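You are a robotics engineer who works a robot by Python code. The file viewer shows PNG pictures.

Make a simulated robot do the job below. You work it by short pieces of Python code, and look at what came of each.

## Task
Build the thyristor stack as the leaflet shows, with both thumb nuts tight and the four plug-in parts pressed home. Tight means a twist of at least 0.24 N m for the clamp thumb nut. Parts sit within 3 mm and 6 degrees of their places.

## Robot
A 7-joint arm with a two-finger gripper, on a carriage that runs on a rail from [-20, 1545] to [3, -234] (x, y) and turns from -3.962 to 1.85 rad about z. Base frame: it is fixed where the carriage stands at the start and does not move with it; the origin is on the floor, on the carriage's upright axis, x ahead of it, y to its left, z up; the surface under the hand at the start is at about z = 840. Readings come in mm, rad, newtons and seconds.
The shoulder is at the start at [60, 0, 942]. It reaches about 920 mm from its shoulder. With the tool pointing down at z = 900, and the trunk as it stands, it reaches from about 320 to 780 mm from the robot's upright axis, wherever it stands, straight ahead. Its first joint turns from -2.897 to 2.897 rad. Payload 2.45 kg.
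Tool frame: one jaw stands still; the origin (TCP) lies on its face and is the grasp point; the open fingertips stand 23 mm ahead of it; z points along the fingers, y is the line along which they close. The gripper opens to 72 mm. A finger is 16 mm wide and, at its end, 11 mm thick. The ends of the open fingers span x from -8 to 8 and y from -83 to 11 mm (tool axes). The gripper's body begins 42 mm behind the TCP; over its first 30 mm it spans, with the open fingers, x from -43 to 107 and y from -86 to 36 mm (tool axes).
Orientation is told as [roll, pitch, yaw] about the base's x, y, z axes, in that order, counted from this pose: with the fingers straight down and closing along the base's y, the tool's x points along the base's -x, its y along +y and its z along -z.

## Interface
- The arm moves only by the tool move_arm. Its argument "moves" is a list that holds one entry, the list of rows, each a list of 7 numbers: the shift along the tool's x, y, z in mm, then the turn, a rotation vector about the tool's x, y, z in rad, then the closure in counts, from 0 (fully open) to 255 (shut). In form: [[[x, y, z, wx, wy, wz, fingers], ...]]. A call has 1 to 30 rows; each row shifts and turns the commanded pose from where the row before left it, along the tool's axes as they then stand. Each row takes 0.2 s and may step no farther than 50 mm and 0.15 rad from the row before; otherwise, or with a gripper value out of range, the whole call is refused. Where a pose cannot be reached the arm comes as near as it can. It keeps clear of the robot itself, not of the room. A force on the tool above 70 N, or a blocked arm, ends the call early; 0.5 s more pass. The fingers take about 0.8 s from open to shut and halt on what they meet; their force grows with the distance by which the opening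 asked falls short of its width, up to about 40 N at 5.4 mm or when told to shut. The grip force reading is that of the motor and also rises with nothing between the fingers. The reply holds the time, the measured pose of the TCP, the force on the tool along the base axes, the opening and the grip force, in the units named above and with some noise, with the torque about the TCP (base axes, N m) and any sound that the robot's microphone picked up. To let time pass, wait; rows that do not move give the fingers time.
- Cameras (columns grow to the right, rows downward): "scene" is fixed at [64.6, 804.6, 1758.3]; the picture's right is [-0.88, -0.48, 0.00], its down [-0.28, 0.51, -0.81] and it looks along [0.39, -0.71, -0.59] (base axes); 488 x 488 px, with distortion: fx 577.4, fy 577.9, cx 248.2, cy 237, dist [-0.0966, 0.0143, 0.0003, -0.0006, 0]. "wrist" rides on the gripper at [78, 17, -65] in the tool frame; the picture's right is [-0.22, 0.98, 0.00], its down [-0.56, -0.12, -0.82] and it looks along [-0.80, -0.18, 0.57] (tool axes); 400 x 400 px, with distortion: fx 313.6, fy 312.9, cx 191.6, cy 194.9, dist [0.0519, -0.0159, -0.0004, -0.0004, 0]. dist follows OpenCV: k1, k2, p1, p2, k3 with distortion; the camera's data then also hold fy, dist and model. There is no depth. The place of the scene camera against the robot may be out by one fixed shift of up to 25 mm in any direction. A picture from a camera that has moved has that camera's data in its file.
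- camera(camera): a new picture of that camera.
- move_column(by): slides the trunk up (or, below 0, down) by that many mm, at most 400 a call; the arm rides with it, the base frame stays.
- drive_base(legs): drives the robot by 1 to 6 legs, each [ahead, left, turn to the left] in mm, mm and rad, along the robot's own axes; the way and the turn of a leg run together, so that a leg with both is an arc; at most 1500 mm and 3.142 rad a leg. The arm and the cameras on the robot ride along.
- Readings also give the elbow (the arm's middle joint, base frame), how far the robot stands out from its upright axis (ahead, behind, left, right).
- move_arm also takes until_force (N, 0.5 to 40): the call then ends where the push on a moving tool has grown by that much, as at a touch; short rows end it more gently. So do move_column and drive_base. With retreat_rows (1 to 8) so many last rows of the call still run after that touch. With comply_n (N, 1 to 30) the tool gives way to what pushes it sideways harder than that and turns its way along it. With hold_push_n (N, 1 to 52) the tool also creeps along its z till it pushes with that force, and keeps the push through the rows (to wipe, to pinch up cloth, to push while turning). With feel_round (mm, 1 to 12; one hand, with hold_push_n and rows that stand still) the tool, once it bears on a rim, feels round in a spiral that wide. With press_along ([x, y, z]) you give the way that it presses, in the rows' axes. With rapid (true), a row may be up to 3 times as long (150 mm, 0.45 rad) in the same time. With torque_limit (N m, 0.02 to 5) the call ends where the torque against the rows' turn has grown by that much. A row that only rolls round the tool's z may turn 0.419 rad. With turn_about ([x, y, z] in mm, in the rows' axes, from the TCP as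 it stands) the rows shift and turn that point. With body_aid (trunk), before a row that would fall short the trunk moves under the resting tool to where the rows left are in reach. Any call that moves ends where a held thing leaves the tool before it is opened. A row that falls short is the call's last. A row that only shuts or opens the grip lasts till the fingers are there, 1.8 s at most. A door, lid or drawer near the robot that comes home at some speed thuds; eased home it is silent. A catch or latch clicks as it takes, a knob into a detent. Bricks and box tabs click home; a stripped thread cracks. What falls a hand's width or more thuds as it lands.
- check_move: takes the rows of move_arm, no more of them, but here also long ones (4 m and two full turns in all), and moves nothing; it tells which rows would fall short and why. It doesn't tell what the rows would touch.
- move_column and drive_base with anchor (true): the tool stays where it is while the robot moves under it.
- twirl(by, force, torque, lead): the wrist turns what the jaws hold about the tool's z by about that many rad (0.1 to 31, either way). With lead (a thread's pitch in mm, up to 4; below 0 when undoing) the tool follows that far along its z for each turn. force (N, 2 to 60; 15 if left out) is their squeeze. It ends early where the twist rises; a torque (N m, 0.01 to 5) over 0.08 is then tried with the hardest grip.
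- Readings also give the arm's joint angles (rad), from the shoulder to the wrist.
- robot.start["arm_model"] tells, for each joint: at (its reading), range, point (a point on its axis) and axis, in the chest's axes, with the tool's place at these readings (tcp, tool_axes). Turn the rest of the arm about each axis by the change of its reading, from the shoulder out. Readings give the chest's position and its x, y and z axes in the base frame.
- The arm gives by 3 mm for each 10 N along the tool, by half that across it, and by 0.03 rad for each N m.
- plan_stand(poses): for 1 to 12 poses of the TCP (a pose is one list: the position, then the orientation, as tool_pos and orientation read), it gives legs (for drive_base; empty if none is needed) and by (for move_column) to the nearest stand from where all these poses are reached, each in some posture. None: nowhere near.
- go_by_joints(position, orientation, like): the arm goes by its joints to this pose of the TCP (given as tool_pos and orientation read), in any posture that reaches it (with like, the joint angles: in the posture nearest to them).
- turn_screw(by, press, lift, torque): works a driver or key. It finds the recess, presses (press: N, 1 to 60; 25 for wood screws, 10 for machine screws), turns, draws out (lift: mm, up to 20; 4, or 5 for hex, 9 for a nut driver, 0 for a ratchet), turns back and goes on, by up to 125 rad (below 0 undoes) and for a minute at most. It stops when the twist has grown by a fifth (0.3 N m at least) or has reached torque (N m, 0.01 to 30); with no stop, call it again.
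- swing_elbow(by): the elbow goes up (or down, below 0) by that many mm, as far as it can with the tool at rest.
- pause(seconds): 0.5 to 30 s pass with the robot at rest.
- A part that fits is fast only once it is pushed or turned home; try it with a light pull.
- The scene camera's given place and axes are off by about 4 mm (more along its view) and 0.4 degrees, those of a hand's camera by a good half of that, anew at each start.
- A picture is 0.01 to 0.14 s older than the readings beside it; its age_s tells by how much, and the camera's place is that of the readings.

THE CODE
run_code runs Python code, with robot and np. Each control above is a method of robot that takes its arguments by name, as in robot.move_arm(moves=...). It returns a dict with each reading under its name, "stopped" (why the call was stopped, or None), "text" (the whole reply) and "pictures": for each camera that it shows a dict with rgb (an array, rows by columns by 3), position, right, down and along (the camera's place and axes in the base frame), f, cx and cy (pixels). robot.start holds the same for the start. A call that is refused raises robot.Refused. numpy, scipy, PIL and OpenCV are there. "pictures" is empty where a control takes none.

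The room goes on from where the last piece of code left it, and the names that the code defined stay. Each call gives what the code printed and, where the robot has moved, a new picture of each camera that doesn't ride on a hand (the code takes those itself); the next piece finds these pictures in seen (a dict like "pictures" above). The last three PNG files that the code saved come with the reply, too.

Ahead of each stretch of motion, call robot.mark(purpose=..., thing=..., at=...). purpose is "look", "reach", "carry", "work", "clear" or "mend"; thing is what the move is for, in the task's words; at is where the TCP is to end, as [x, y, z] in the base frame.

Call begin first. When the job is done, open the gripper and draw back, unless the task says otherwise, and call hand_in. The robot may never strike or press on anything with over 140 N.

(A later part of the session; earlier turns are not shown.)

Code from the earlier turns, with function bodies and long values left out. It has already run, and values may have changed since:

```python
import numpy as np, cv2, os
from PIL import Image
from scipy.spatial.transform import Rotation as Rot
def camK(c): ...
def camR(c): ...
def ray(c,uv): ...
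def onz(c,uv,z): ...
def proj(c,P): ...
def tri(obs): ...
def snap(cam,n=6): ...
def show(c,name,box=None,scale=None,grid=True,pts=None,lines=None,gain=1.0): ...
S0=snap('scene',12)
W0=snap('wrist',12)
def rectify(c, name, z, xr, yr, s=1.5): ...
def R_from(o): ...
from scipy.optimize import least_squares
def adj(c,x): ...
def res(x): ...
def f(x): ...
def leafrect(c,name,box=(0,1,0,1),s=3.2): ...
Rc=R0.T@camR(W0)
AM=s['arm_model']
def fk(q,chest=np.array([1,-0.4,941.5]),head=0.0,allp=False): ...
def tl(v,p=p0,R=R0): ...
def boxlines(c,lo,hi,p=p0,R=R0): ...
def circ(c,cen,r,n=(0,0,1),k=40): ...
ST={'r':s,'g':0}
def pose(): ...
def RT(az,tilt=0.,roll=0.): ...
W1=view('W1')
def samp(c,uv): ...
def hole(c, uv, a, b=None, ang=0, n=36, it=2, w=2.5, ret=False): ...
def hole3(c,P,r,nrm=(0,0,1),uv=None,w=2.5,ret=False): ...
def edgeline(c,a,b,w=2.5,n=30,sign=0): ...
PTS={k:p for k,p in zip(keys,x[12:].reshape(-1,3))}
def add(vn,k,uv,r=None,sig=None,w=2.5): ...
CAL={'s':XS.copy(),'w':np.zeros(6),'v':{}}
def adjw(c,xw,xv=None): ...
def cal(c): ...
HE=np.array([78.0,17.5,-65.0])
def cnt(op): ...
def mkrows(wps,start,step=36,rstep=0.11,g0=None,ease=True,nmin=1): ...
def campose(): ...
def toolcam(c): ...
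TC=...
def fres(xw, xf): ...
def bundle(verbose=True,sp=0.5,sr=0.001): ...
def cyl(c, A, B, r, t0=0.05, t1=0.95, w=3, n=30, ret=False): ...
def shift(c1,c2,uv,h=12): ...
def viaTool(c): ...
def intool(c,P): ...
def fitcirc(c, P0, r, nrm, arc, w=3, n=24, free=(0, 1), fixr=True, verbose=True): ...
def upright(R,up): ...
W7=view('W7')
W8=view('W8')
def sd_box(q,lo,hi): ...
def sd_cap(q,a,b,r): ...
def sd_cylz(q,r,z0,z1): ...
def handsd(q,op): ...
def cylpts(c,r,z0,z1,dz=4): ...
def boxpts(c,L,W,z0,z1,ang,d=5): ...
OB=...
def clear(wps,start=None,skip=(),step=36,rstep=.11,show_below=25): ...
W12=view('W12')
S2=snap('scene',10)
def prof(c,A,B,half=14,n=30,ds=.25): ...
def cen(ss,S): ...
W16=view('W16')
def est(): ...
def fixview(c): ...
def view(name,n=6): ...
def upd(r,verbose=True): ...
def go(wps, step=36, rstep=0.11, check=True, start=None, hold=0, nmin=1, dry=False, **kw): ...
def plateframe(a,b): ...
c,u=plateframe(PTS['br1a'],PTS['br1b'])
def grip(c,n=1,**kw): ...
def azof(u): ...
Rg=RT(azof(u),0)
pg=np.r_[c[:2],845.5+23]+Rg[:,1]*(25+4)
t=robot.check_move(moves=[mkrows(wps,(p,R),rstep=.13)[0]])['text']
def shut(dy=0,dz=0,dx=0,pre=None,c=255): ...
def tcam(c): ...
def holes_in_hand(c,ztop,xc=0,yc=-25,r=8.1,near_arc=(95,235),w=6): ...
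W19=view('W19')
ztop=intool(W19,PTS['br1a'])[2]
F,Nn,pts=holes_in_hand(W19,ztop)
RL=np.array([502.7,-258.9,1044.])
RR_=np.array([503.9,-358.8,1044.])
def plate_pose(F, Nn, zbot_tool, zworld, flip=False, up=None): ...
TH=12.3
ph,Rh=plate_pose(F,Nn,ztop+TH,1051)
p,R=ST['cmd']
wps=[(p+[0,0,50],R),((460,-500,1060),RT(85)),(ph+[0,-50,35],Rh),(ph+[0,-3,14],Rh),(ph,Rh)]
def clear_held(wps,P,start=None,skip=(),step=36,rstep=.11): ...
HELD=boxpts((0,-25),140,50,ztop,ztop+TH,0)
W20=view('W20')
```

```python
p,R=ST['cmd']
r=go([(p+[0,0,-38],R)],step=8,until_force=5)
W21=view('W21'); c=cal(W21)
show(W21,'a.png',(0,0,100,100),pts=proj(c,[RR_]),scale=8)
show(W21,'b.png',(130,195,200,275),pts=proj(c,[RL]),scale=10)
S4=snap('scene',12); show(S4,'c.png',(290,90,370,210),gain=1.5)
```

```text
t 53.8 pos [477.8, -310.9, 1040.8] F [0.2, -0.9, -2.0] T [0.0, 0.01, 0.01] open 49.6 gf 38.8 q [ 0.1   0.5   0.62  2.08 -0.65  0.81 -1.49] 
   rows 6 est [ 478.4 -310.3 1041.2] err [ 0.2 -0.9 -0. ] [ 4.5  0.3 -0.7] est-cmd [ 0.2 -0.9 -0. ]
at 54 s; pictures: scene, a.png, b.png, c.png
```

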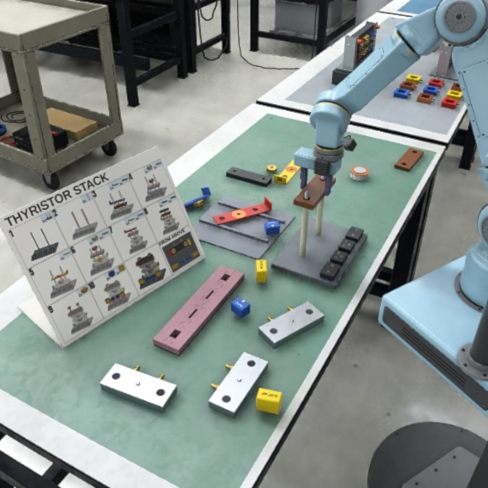

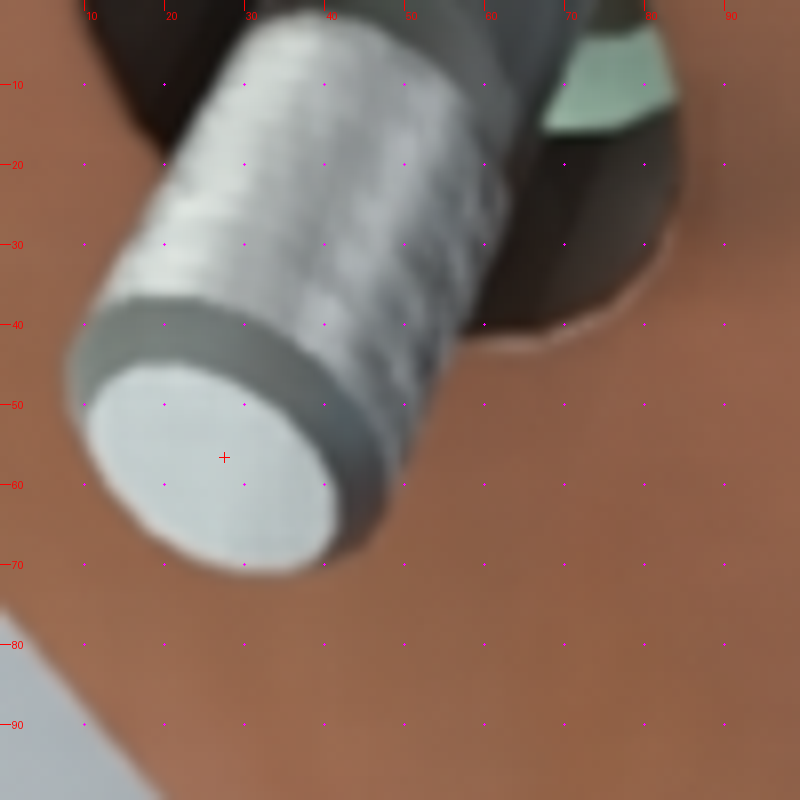

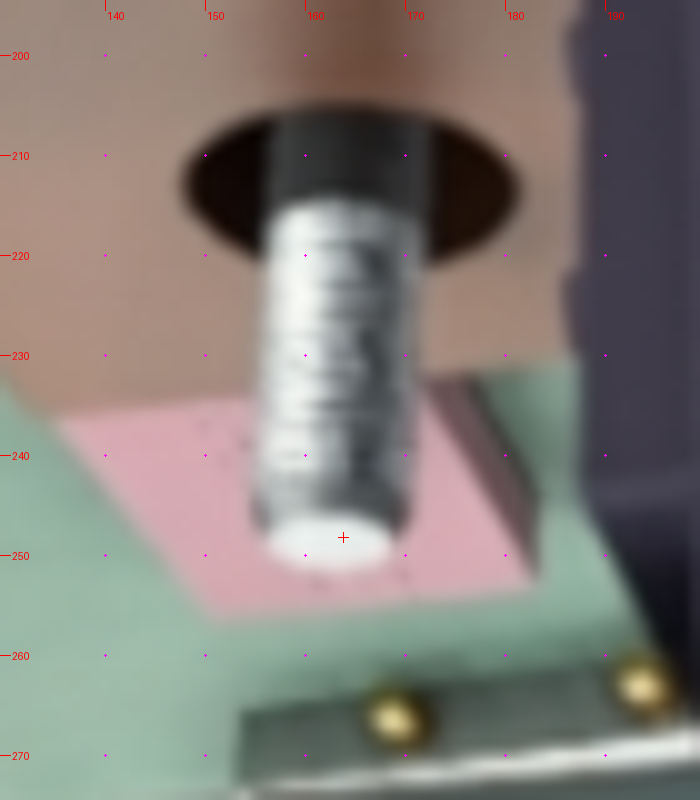

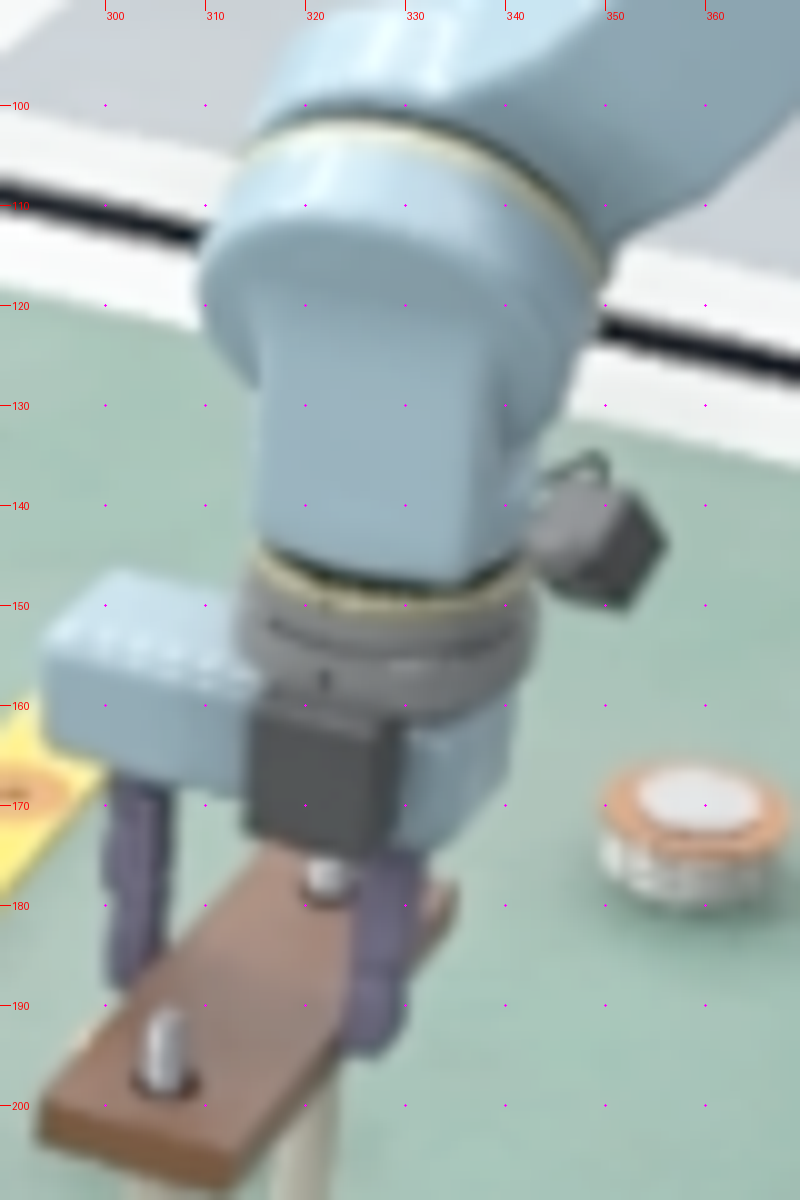

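```python
def rods_in_hand(c,F,Nn,zguess=None,verbose=True):
    t=tcam(c); a=intool(c,RL); b=intool(c,RR_)
    if a[0]>b[0]: a,b=b,a
    Pf,p1=fitcirc(t,a,2.8,(0,0,-1),(0,350),w=3.5,fixr=False,verbose=verbose)
    Pn,p2=fitcirc(t,b,2.8,(0,0,-1),(0,350),w=5,fixr=False,verbose=verbose)
    uf,un=proj(t,Pf),proj(t,Pn)
    def at(dz): return onz(t,uf,a[2]+dz),onz(t,un,b[2]+dz)
    so=least_squares(lambda x:[(np.linalg.norm(np.subtract(*at(x[0])))-100)/.3,x[0]/1.0],[0.]); A,B=at(so.x[0])
    print('   dz',so.x.round(2),'rods',A.round(2),B.round(2),'minus holes: far',(A-F)[:2].round(2),'near',(B-Nn)[:2].round(2))
    return A,B,np.vstack([p1,p2])
A,B,pts=rods_in_hand(W21,F,Nn)
add('W21','rodt1',proj(tcam(W21),B),sig=.3); add('W21','rodt2',proj(tcam(W21),A),sig=.3)
p,R=toolcam(W21); cs=cal(S4)
r=ST['r']; ch=np.array(r['chest position']); hd=np.arctan2(r['chest axes'][1][0],r['chest axes'][0][0]); print(hd)
def jaxes(q,hd):
    T=np.eye(3); out=[]
    for i in range(7):
        a=np.array(AM['axis'][i]);a=a/np.linalg.norm(a); out.append(Rot.from_euler('z',hd).as_matrix()@T@a)
        T=T@Rot.from_rotvec(a*(q[i]-AM['at'][i])).as_matrix()
    return np.array(out)
ax=jaxes(r['joint angles'],-0.4996); print(ax)
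wc=p+R@[0,0,-181.6]
L=sum([boxlines(cs,lo,hi,p,R) for lo,hi in [((-19,-86,-72),(19,26,-45)),((-43,-15,-82),(-25,15,-48))]],[])+[circ(cs,tl((0,0,z),p,R),34,R[:,2]) for z in (-75,-100)]+[circ(cs,wc+ax[5]*d,43,ax[5]) for d in (0,22)]
show(S4,'c.png',(285,85,370,210),gain=1.5,lines=L,pts=proj(cs,[wc]),scale=9)
```

```text
circle [-51.65 -25.65  -2.56] r 2.98 res 0.11
   circle [ 48.42 -25.48  -3.02] r 2.99 res 0.11
   dz [-0.04] rods [-51.56 -25.62  -2.6 ] [ 48.44 -25.45  -3.06] minus holes: far [-1.5  -0.58] near [-1.17 -0.39]
0.49961008118371386
[[ 0.     0.    -1.   ]
 [ 0.568  0.823  0.   ]
 [ 0.392 -0.27   0.879]
 [ 0.044  0.96   0.276]
 [ 0.614  0.192 -0.766]
 [-0.075  0.865 -0.497]
 [-0.001  0.004 -1.   ]]
at 54 s; pictures: c.png
```

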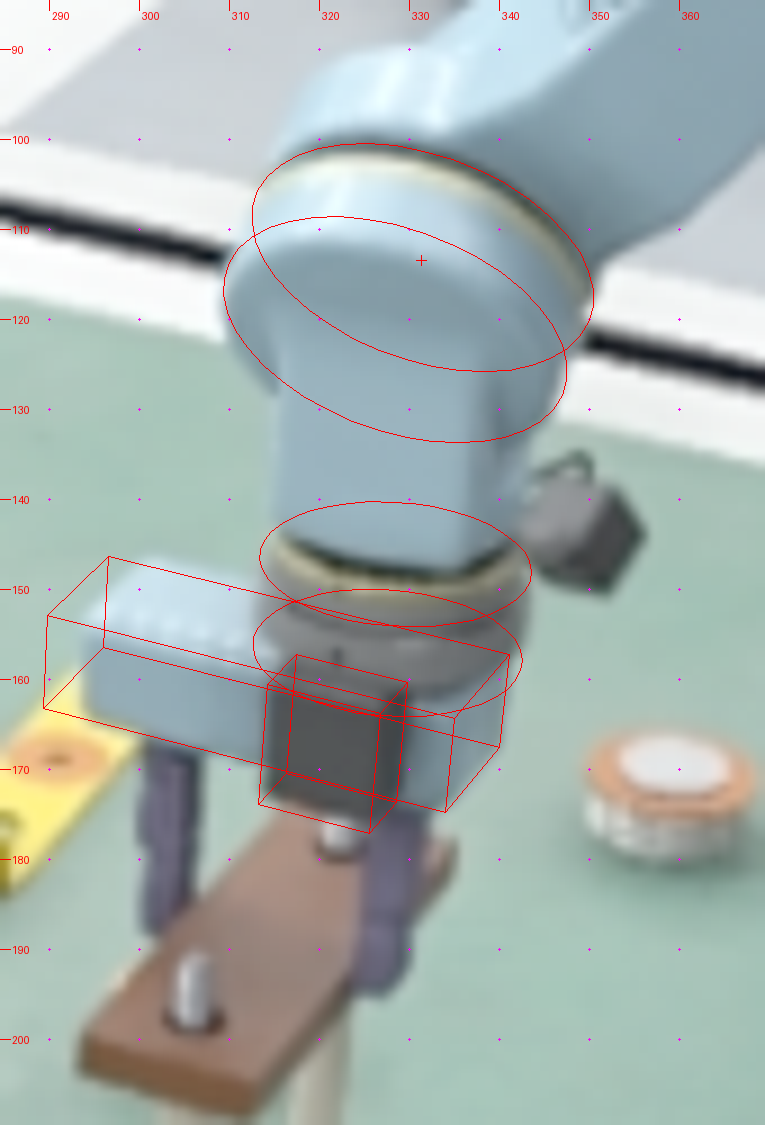

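```python
BB={'lo':(-43,-15.5,-84),'hi':(-18,15.5,-47)}
def handsd(q,op):
    qc=(q-HE)@Rc
    return {'fix':np.minimum(sd_box(q,(-8,0,0),(8,11,23)),sd_box(q,(-8,0,-42),(8,14,0))),'mov':np.minimum(sd_box(q,(-8,-op-11,0),(8,-op,23)),sd_box(q,(-8,-op-14,-42),(8,-op,0))),
     'body':sd_box(q,(-19,-82,-73),(19,28,-42)),'flange':sd_cylz(q,35,-150,-72),'wrist':sd_cap(q,(0,0,-178),(0,0,-190),47),
     'box':sd_box(q,BB['lo'],BB['hi']),'brk':sd_cap(q,(30,7,-85),(85,19,-77),8),'cam':sd_box(qc,(-14,-13,-28),(14,13,2))}
def centre_step(A,B,F,Nn):
    # correction of the commanded pose: shift and yaw that bring the holes onto the rods
    p,R=ST['cmd']; m=(F+Nn)/2; d=(A+B)/2-m; d[2]=0
    a=np.arctan2((B-A)[1],(B-A)[0])-np.arctan2((Nn-F)[1],(Nn-F)[0]); Q=Rot.from_rotvec([0,0,a]).as_matrix()
    print('   corr',d.round(2),'yaw mrad',round(a*1e3,1))
    return p+R@(d+m-Q@m),R@Q
p,R=centre_step(A,B,F,Nn)
r=go([(p+[0,0,-2],R),(p+[0,0,-24],R)],step=5,until_force=5)
W22=view('W22'); show(W22,'a.png',(0,0,260,280))
```

```text
corr [-1.33 -0.49  0.  ] yaw mrad 1.9
t 55.4 pos [479.1, -308.6, 1017.1] F [-0.1, 0.1, -1.5] T [0.02, 0.04, 0.01] open 49.6 gf 39.0 q [ 0.07  0.54  0.58  2.1  -0.68  0.74 -1.43] 
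   rows 6 est [ 479.5 -308.7 1017.5] err [ 0.7 -0.8  0.3] [3.8 1.1 0.5] est-cmd [ 0.7 -0.8  0.3]
at 55 s; pictures: scene, a.png
```

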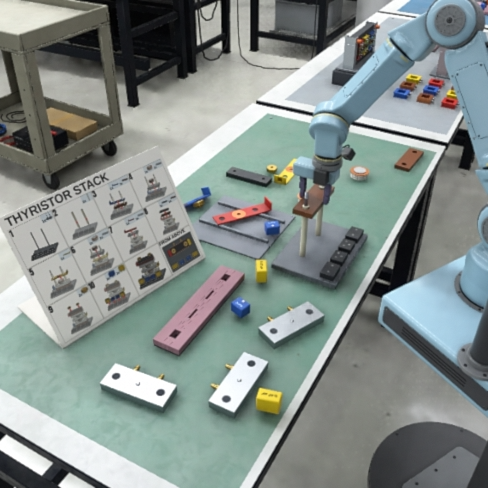

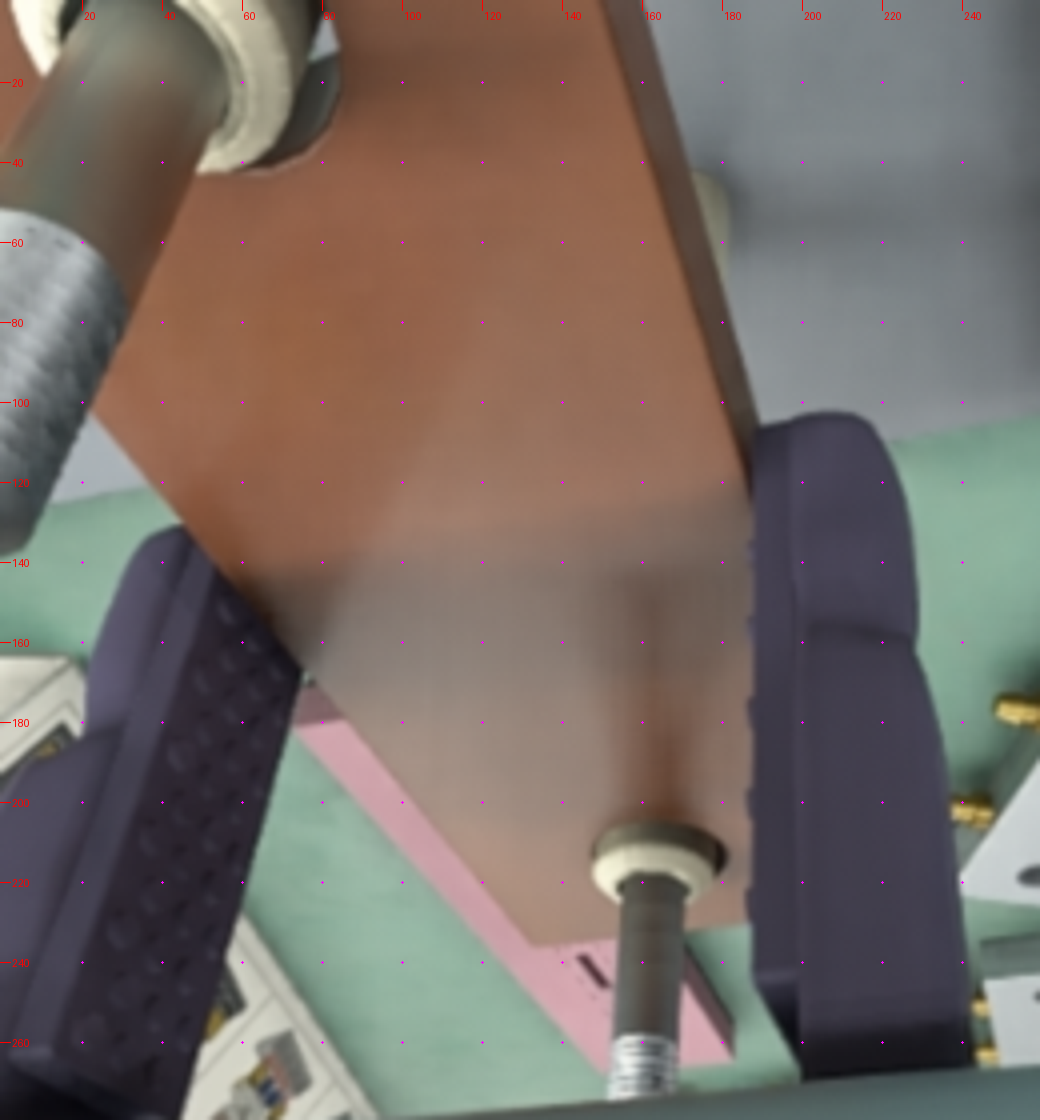

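```python
p,R=ST['cmd']
clear([(p+[0,0,-130],R)],start=(p,R))
r=go([(p+[0,0,-100],R)],step=12,until_force=6)
S5=snap('scene',10); show(S5,'c.png',(280,130,370,270),gain=1.3)
W23=view('W23'); show(W23,'a.png')
print(jaxes(ST['r']['joint angles'],-0.4996)[4:])
```

```text
clearances [((3.2, 2.5), ('rodL', 'box')), ((5.2, 5), ('base', 'fix')), ((5.2, 5), ('base', 'mov')), ((7.8, 5), ('rodL', 'wrist')), ((9.7, 5), ('rodR', 'wrist')), ((12.1, 5), ('rodL', 'flange')), ((14.1, 3.25), ('rodR', 'flange')), ((19.7, 5), ('rodR', 'brk'))] rows 5
t 59.8 pos [477.8, -308.1, 918.6] F [-0.7, -0.4, -1.3] T [0.02, 0.07, 0.03] open 49.6 gf 39.2 q [-0.08  0.73  0.39  2.13 -0.8   0.47 -1.18] 
   rows 10 est [ 478.4 -308.5  918. ] err [-0.4 -0.5  0.7] [ 3.4 -0.4  1.2] est-cmd [-0.4 -0.5  0.7]
[[ 0.342  0.198 -0.919]
 [-0.335  0.8   -0.497]
 [ 0.001  0.004 -1.   ]]
at 60 s; pictures: scene, c.png, a.png
```

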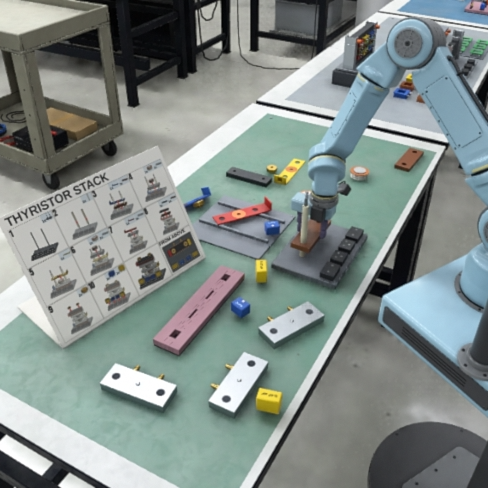

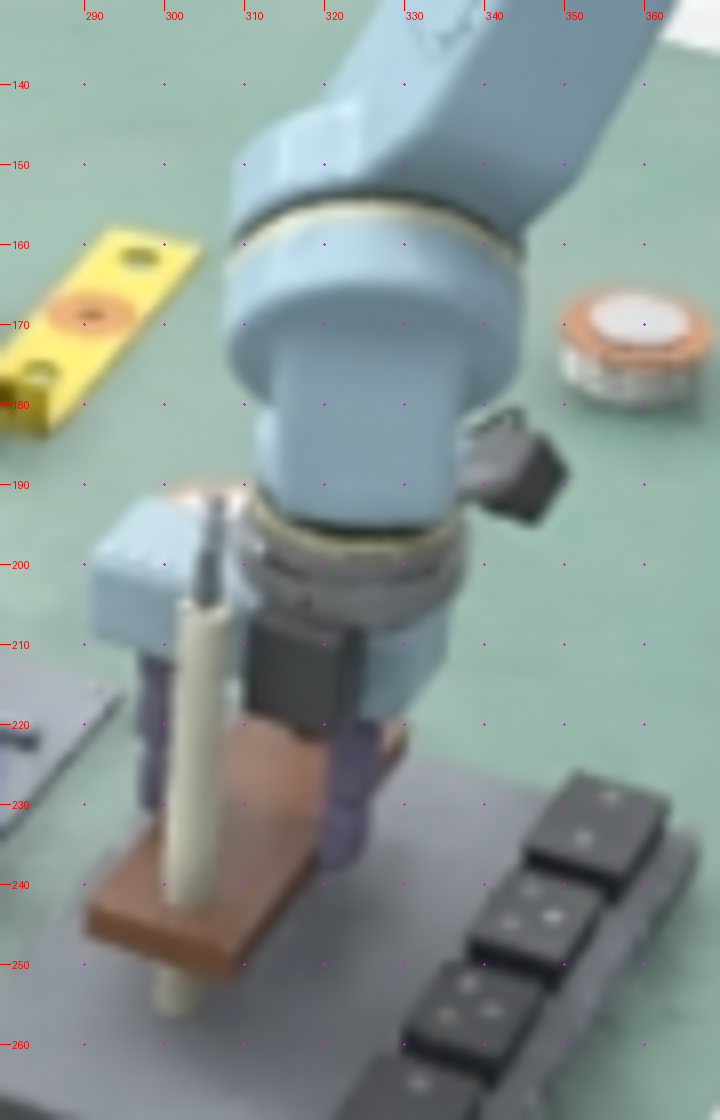

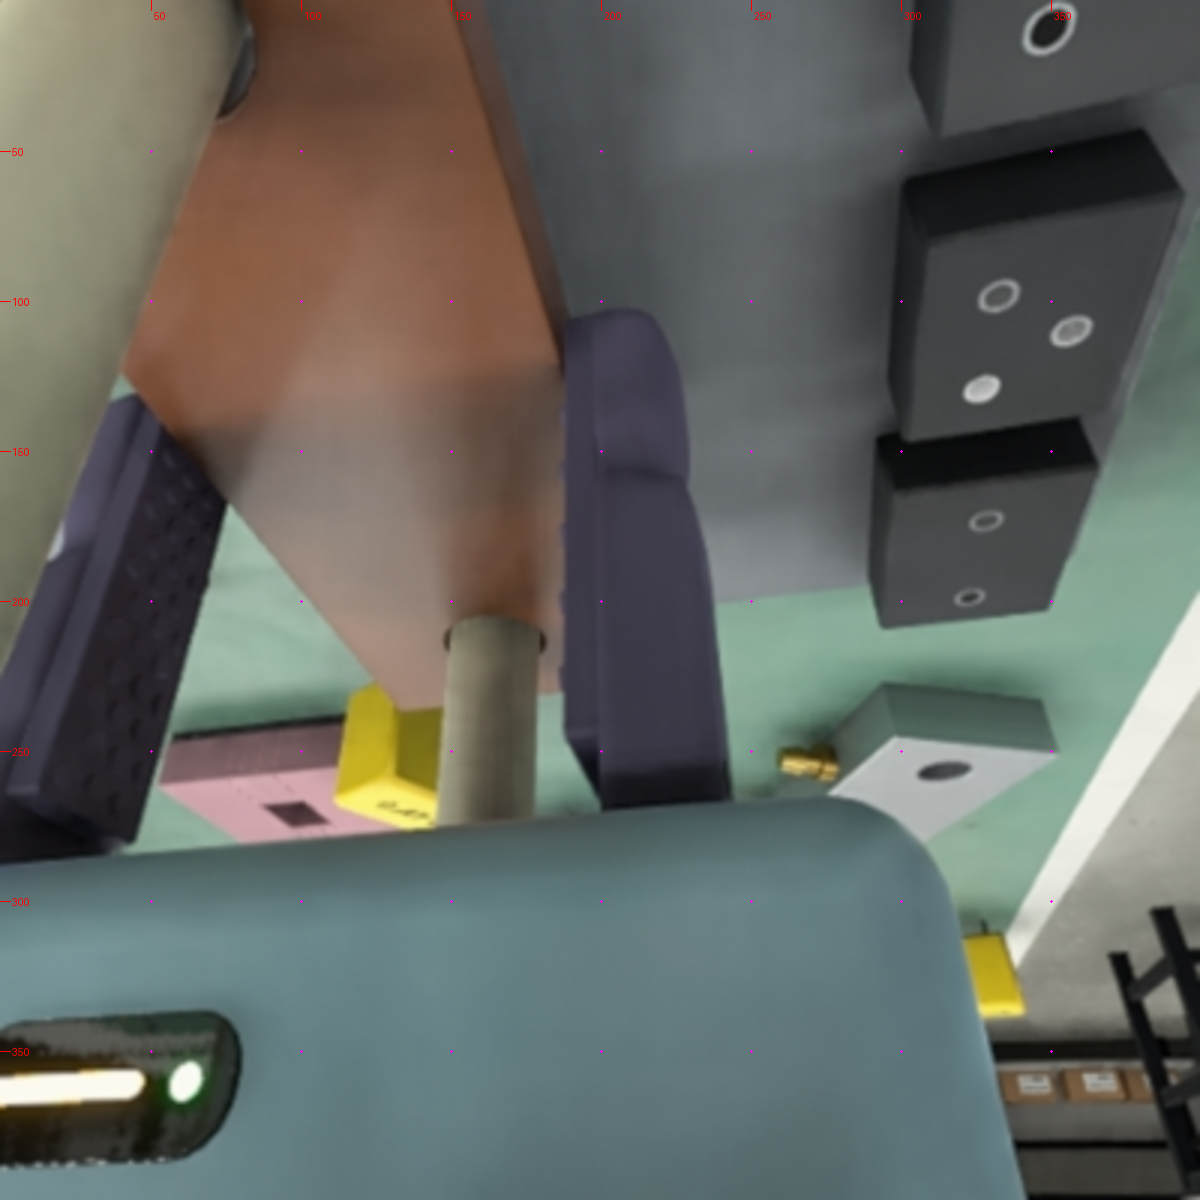

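```python
p,R=ST['cmd']
r=go([(p+[0,0,-36],R)],step=5,until_force=4)
W24=view('W24'); show(W24,'a.png')
print('block underside z',(est()[0]+est()[1]@[0,-25,ztop+TH])[2])
```

```text
t 62.0 pos [478.5, -307.9, 889.0] F [-0.2, -0.3, 1.8] T [0.22, 0.05, -0.02] open 49.6 gf 39.0 q [-0.13  0.79  0.32  2.13 -0.83  0.39 -1.12] STOP stopped in row 9: the force on the tool changed by as much as was asked; the commanded pose now lies on the row's line, as far along as the tool got
   rows 9 est [ 479.4 -308.1  889. ] err [ 0.6 -0.2  7.8] [ 2.3 -0.6  1.6] est-cmd [ 0.6 -0.2  0. ]
block underside z 860.79947976612
at 62 s; pictures: scene, a.png
```

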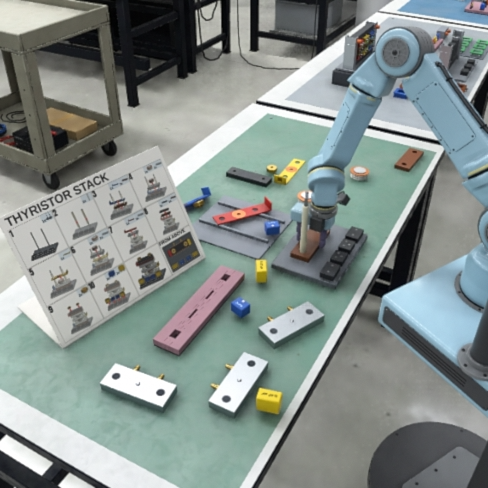

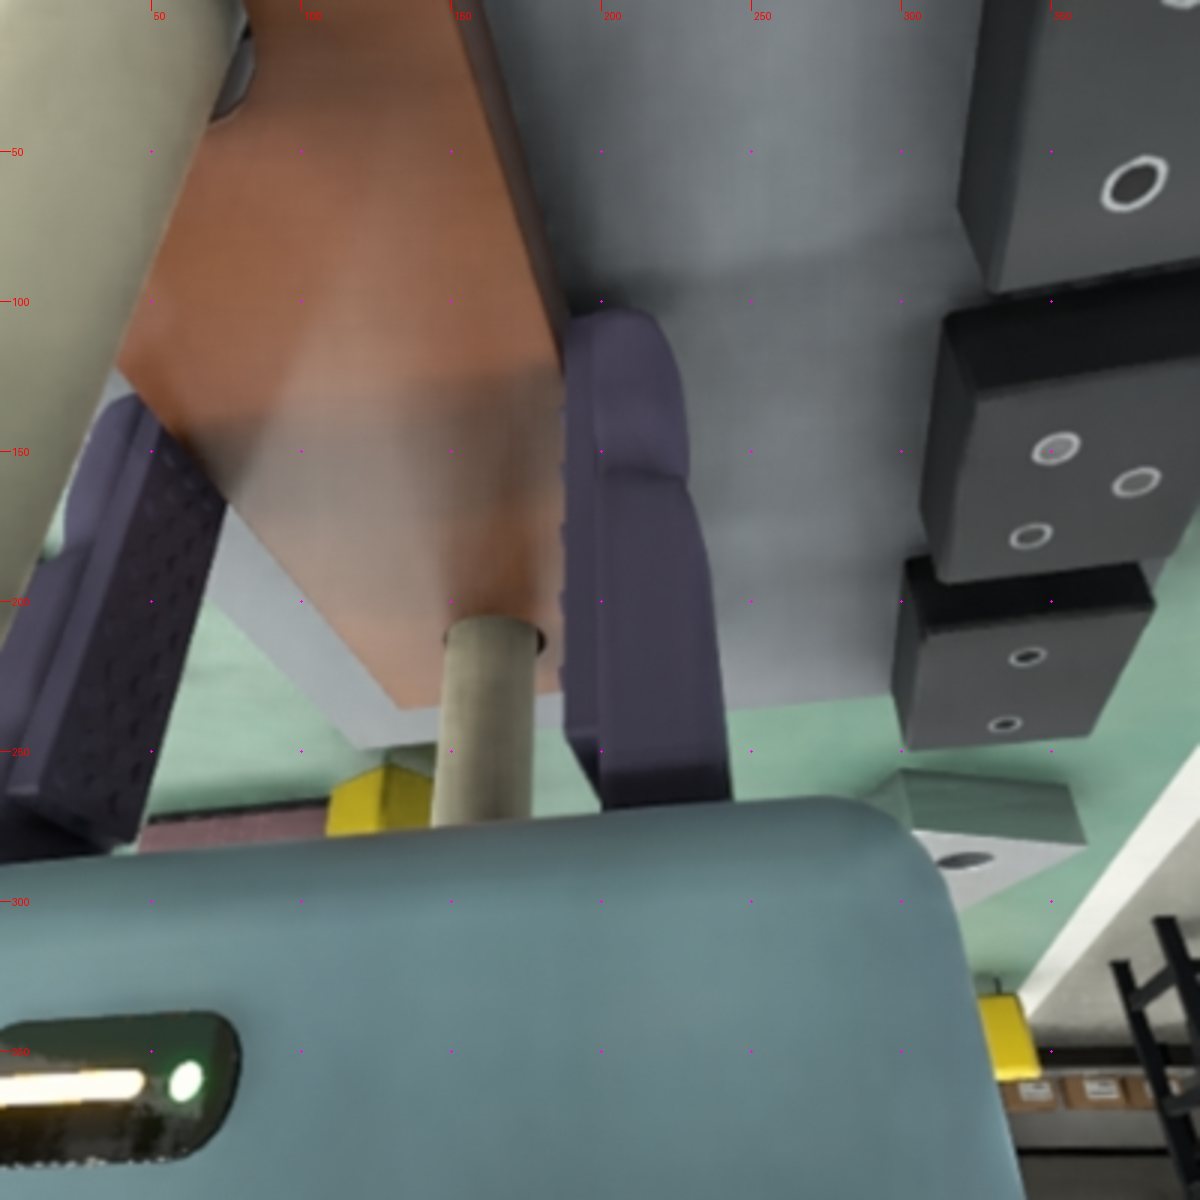

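```python
def multi(items,name,cols=2):
    ims=[]
    for it in items:
        c,box,sc=it[:3]; kw=it[3] if len(it)>3 else {}
        show(c,'/tmp/_t.png',box,scale=sc,**kw); ims.append(Image.open('/tmp/_t.png').copy())
    rows=[ims[i:i+cols] for i in range(0,len(ims),cols)]
    W=max(sum(i.width+6 for i in r) for r in rows); H=sum(max(i.height for i in r)+6 for r in rows)
    O=Image.new('RGB',(W,H),(0,0,0)); y=0
    for r in rows:
        x=0
        for i in r: O.paste(i,(x,y)); x+=i.width+6
        y+=max(i.height for i in r)+6
    O.save(name)
multi([(W16,(220,62,360,128),9,{'gain':1.5}),(W8,(180,80,250,115),14,{'gain':1.5})],'a.png',1)
multi([(W1,(360,200,400,240),14,{'gain':1.4}),(S0,(175,180,215,215),14,{'gain':1.4}),(W7,(95,0,165,35),9),(W1,(230,165,295,215),9)],'b.png',2)
multi([(W0,(55,185,160,232),11),(W16,(120,55,340,115),5)],'c.png',1)
```

```text
at 62 s; pictures: b.png, _t.png, c.png
```

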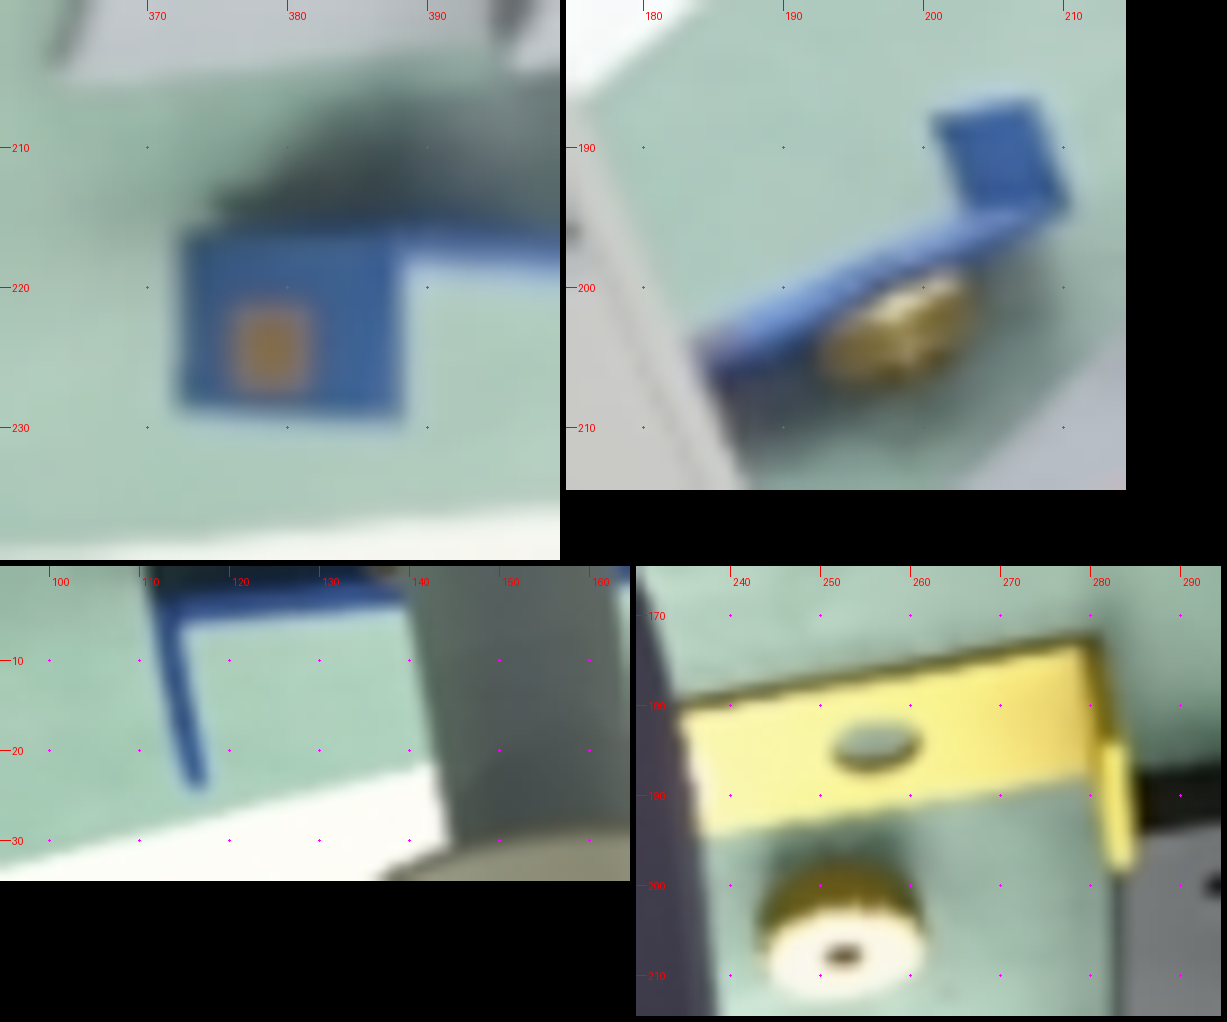

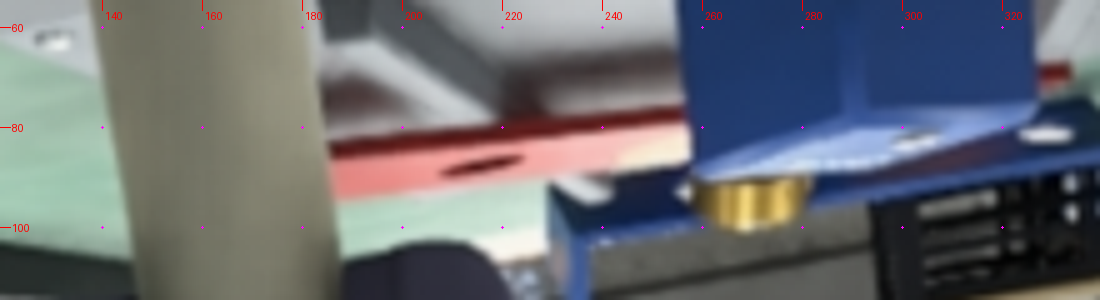

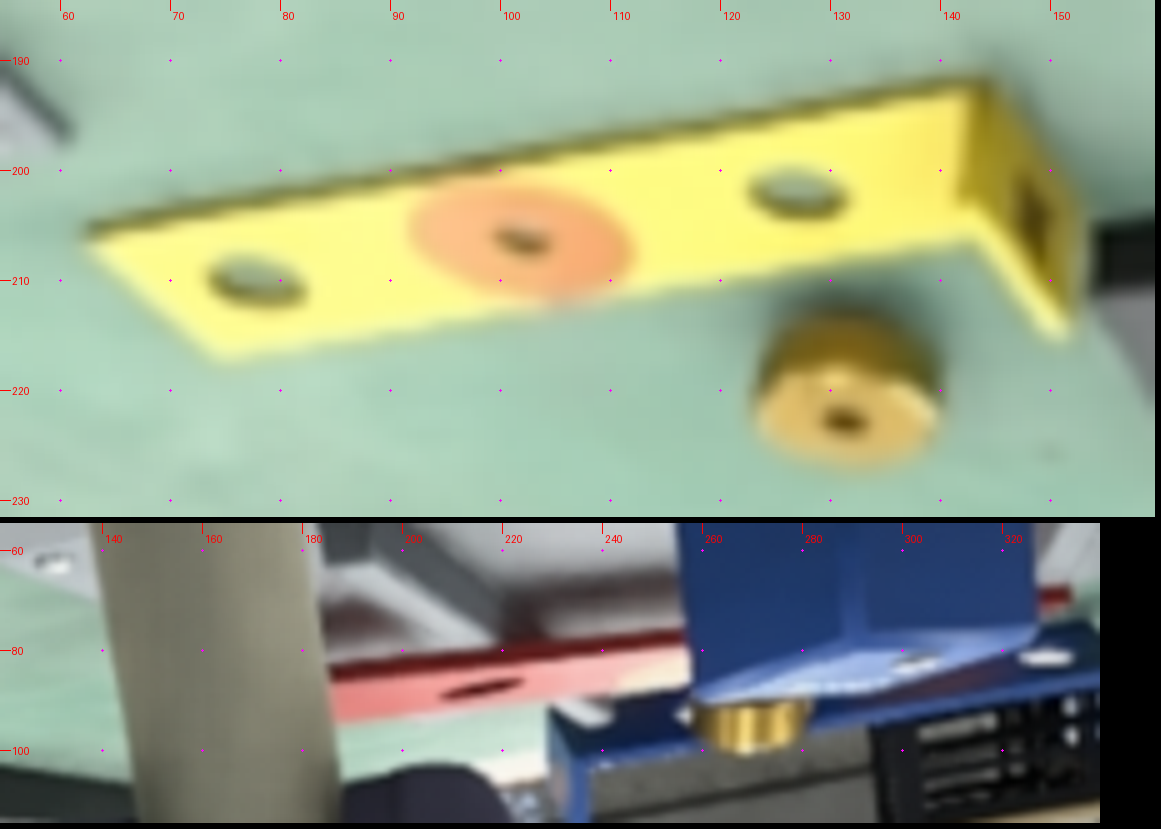

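```python
def multi(items,name,cols=2):
    import io
    ims=[]
    for it in items:
        c,box,sc=it[:3]; kw=it[3] if len(it)>3 else {}
        show(c,'/tmp/_t.bmp',box,scale=sc,**kw); ims.append(Image.open('/tmp/_t.bmp').copy())
    rows=[ims[i:i+cols] for i in range(0,len(ims),cols)]
    W=max(sum(i.width+6 for i in r) for r in rows); H=sum(max(i.height for i in r)+6 for r in rows)
    O=Image.new('RGB',(W,H),(0,0,0)); y=0
    for r in rows:
        x=0
        for i in r: O.paste(i,(x,y)); x+=i.width+6
        y+=max(i.height for i in r)+6
    O.save(name)
c,u=plateframe(PTS['yh2'],PTS['yh']); v=np.cross([0,0,1],u); print(c,azof(u))
for nm,vn,uv in [('end near','W0',(62,206.3)),('end far','W0',(74,217.7)),('bend near','W0',(142.5,193)),('bend far','W0',(143,206.3)),('bend near','W1',(279,173.6)),('bend far','W1',(280.3,187.6))]:
    P=onz(cal(vn),uv,c[2]); print(nm,((P-c)@u).round(1),((P-c)@v).round(1))
for a,b in [((143,203),(282.6,184)),((150.5,215.7),(283.6,198.3))]:
    P,e=tri([(cal('W0'),a),(cal('W1'),b)]); print('tab top',((P-c)@u).round(1),((P-c)@v).round(1),P[2].round(1),e)
# blue bar: frame u toward the tab, w normal, origin centre of underside
def barpts(hw=20,Lb=88,Le=70,H=30,t=3):
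    return {'tbn':(Lb,-hw,0),'tbf':(Lb,hw,0),'ttn':(Lb,-hw,H),'ttf':(Lb,hw,H),'en':(-Le,-hw,0),'ef':(-Le,hw,0),'h':(-50,0,0),'itn':(Lb-t,-hw,H),'itf':(Lb-t,hw,H),'ibf':(Lb-t,hw,t)}
bo=[('W1','tbf',(372.3,216)),('W1','tbn',(387.3,215.8)),('W1','ttf',(372,228.7)),('W1','ttn',(387.3,229.8)),('W16','h',(328.7,81.3)),('W16','en',(349,84)),('W16','tbn',(233.5,101.5)),('W16','ttn',(235,118.3)),('W16','tbf',(229.3,91)),
    ('W0','en',(334.5,234.3)),('W0','tbf',(250.8,229.4)),('W0','ttf',(250.8,240.7)),('W0','itn',(257.6,242.5)),('S0','itf',(200.6,188)),('S0','itn',(208,186.8)),('S0','tbn',(210.6,194.5)),('W7','tbn',(111.8,3.3)),('W7','ttn',(115.2,24.5)),('W8','h',(220,99))]
def fb(x):
    R=Rot.from_rotvec(x[3:6]).as_matrix(); M=barpts(x[6],x[7],70,x[8])
    return np.r_[np.concatenate([proj(cal(vn),x[:3]+R@M[k])-uv for vn,k,uv in bo]),(x[6]-20)/.5]
R00=(Rot.from_euler('z',-100,degrees=True)*Rot.from_euler('x',-25,degrees=True)).as_rotvec()
so=least_squares(fb,[885,-310,855,*R00,20,88,30],loss='soft_l1'); xb=so.x; RB=Rot.from_rotvec(xb[3:6]).as_matrix()
print(xb,'\n',RB,'\n',so.fun.round(1))
for k,m in barpts(xb[6],xb[7],70,xb[8]).items(): print(k,(xb[:3]+RB@m).round(1))
print('nut2',tri([(cal('W0'),(280.6,228)),(cal('W16'),(270,94)),(cal('S0'),(198,202.5))]))
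```

```text
[ 726.218 -659.781  843.781] 92.87434521281219
end near -69.0 21.8
end far -71.2 -20.3
bend near 88.8 21.5
bend far 72.9 -18.6
bend near 88.2 20.4
bend far 88.3 -19.4
tab top 90.5 18.9 863.5 [array([0. , 0.2]), array([-0. , -0.2])]
tab top 90.0 -17.4 867.4 [array([-0. , -0.1]), array([0. , 0.1])]
[ 894.468 -307.201  852.276   -0.34     0.504   -1.848   20.01    89.591   24.621] 
 [[-0.324  0.822  0.468]
 [-0.946 -0.274 -0.173]
 [-0.014 -0.499  0.867]] 
 [ 0.2  0.  -0.  -0.   0.4  0.  -0.1 -0.4 -0.1 -0.5  0.4 -0.5  1.3 -0.4  0.1 -0.8  0.  -0.4  0.3  1.   0.2  0.1 -0.4  0.6 -0.1  0.2 -0.1 -0.  -0.3
 -0.1  0.8 -0.1 -0.8  1.  -0.4  0.2 -1.   0.6  0. ]
tbn [ 849.  -386.5  861. ]
tbf [ 881.9 -397.4  841. ]
ttn [ 860.5 -390.7  882.3]
ttf [ 893.4 -401.7  862.4]
en [ 900.7 -235.5  863.3]
ef [ 933.6 -246.5  843.3]
h [ 910.7 -259.9  853. ]
itn [ 861.5 -387.9  882.4]
itf [ 894.4 -398.9  862.4]
ibf [ 884.3 -395.1  843.7]
nut2 (array([ 862.923, -338.852,  856.867]), [array([0.4, 1. ]), array([ 0.2, -2.1]), array([ 0.4, -0.4])])
at 62 s; pictures: none, as the robot has not moved
```

```python
def cambox(c,p,R,lo=(-14,-13,-28),hi=(14,13,2)): return boxlines(c,lo,hi,p+R@HE,R@Rc)
multi([(S2,(345,150,385,195),14,{'lines':cambox(cal(S2),*toolcam(W12)),'gain':1.5}),(S4,(330,122,370,162),14,{'lines':cambox(cal(S4),*toolcam(W21)),'gain':1.5})],'a.png')
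def ik(p,R,q0,chest=None,hd=-0.4996,w=1e-2):
    chest=np.array(ST['r']['chest position']) if chest is None else chest
    lo,hi=np.array(AM['range']).T
    def f(q):
        a,B=fk(q,chest,hd); return np.r_[(a-p),Rot.from_matrix(B@R.T).as_rotvec()*300,(q-q0)*w*10]
    so=least_squares(f,np.clip(q0,lo+1e-3,hi-1e-3),bounds=(lo,hi)); return so.x,np.linalg.norm(so.fun[:6])
cs=cal(S5); q=np.array(ST['r']['joint angles'])
S6=snap('scene',6); a,B,J=fk(q,np.array(ST['r']['chest position']),-0.4996,allp=True); ax=jaxes(q,-0.4996)
show(S6,'b.png',(290,10,488,210),lines=[proj(cal(S6),J),circ(cal(S6),J[3]+ax[3]*45,48,ax[3]),circ(cal(S6),J[3]-ax[3]*45,48,ax[3]),circ(cal(S6),J[4],42,ax[4]),circ(cal(S6),J[4]*.4+J[5]*.6,40,ax[4])])
```

```text
at 62 s; pictures: a.png, b.png
```

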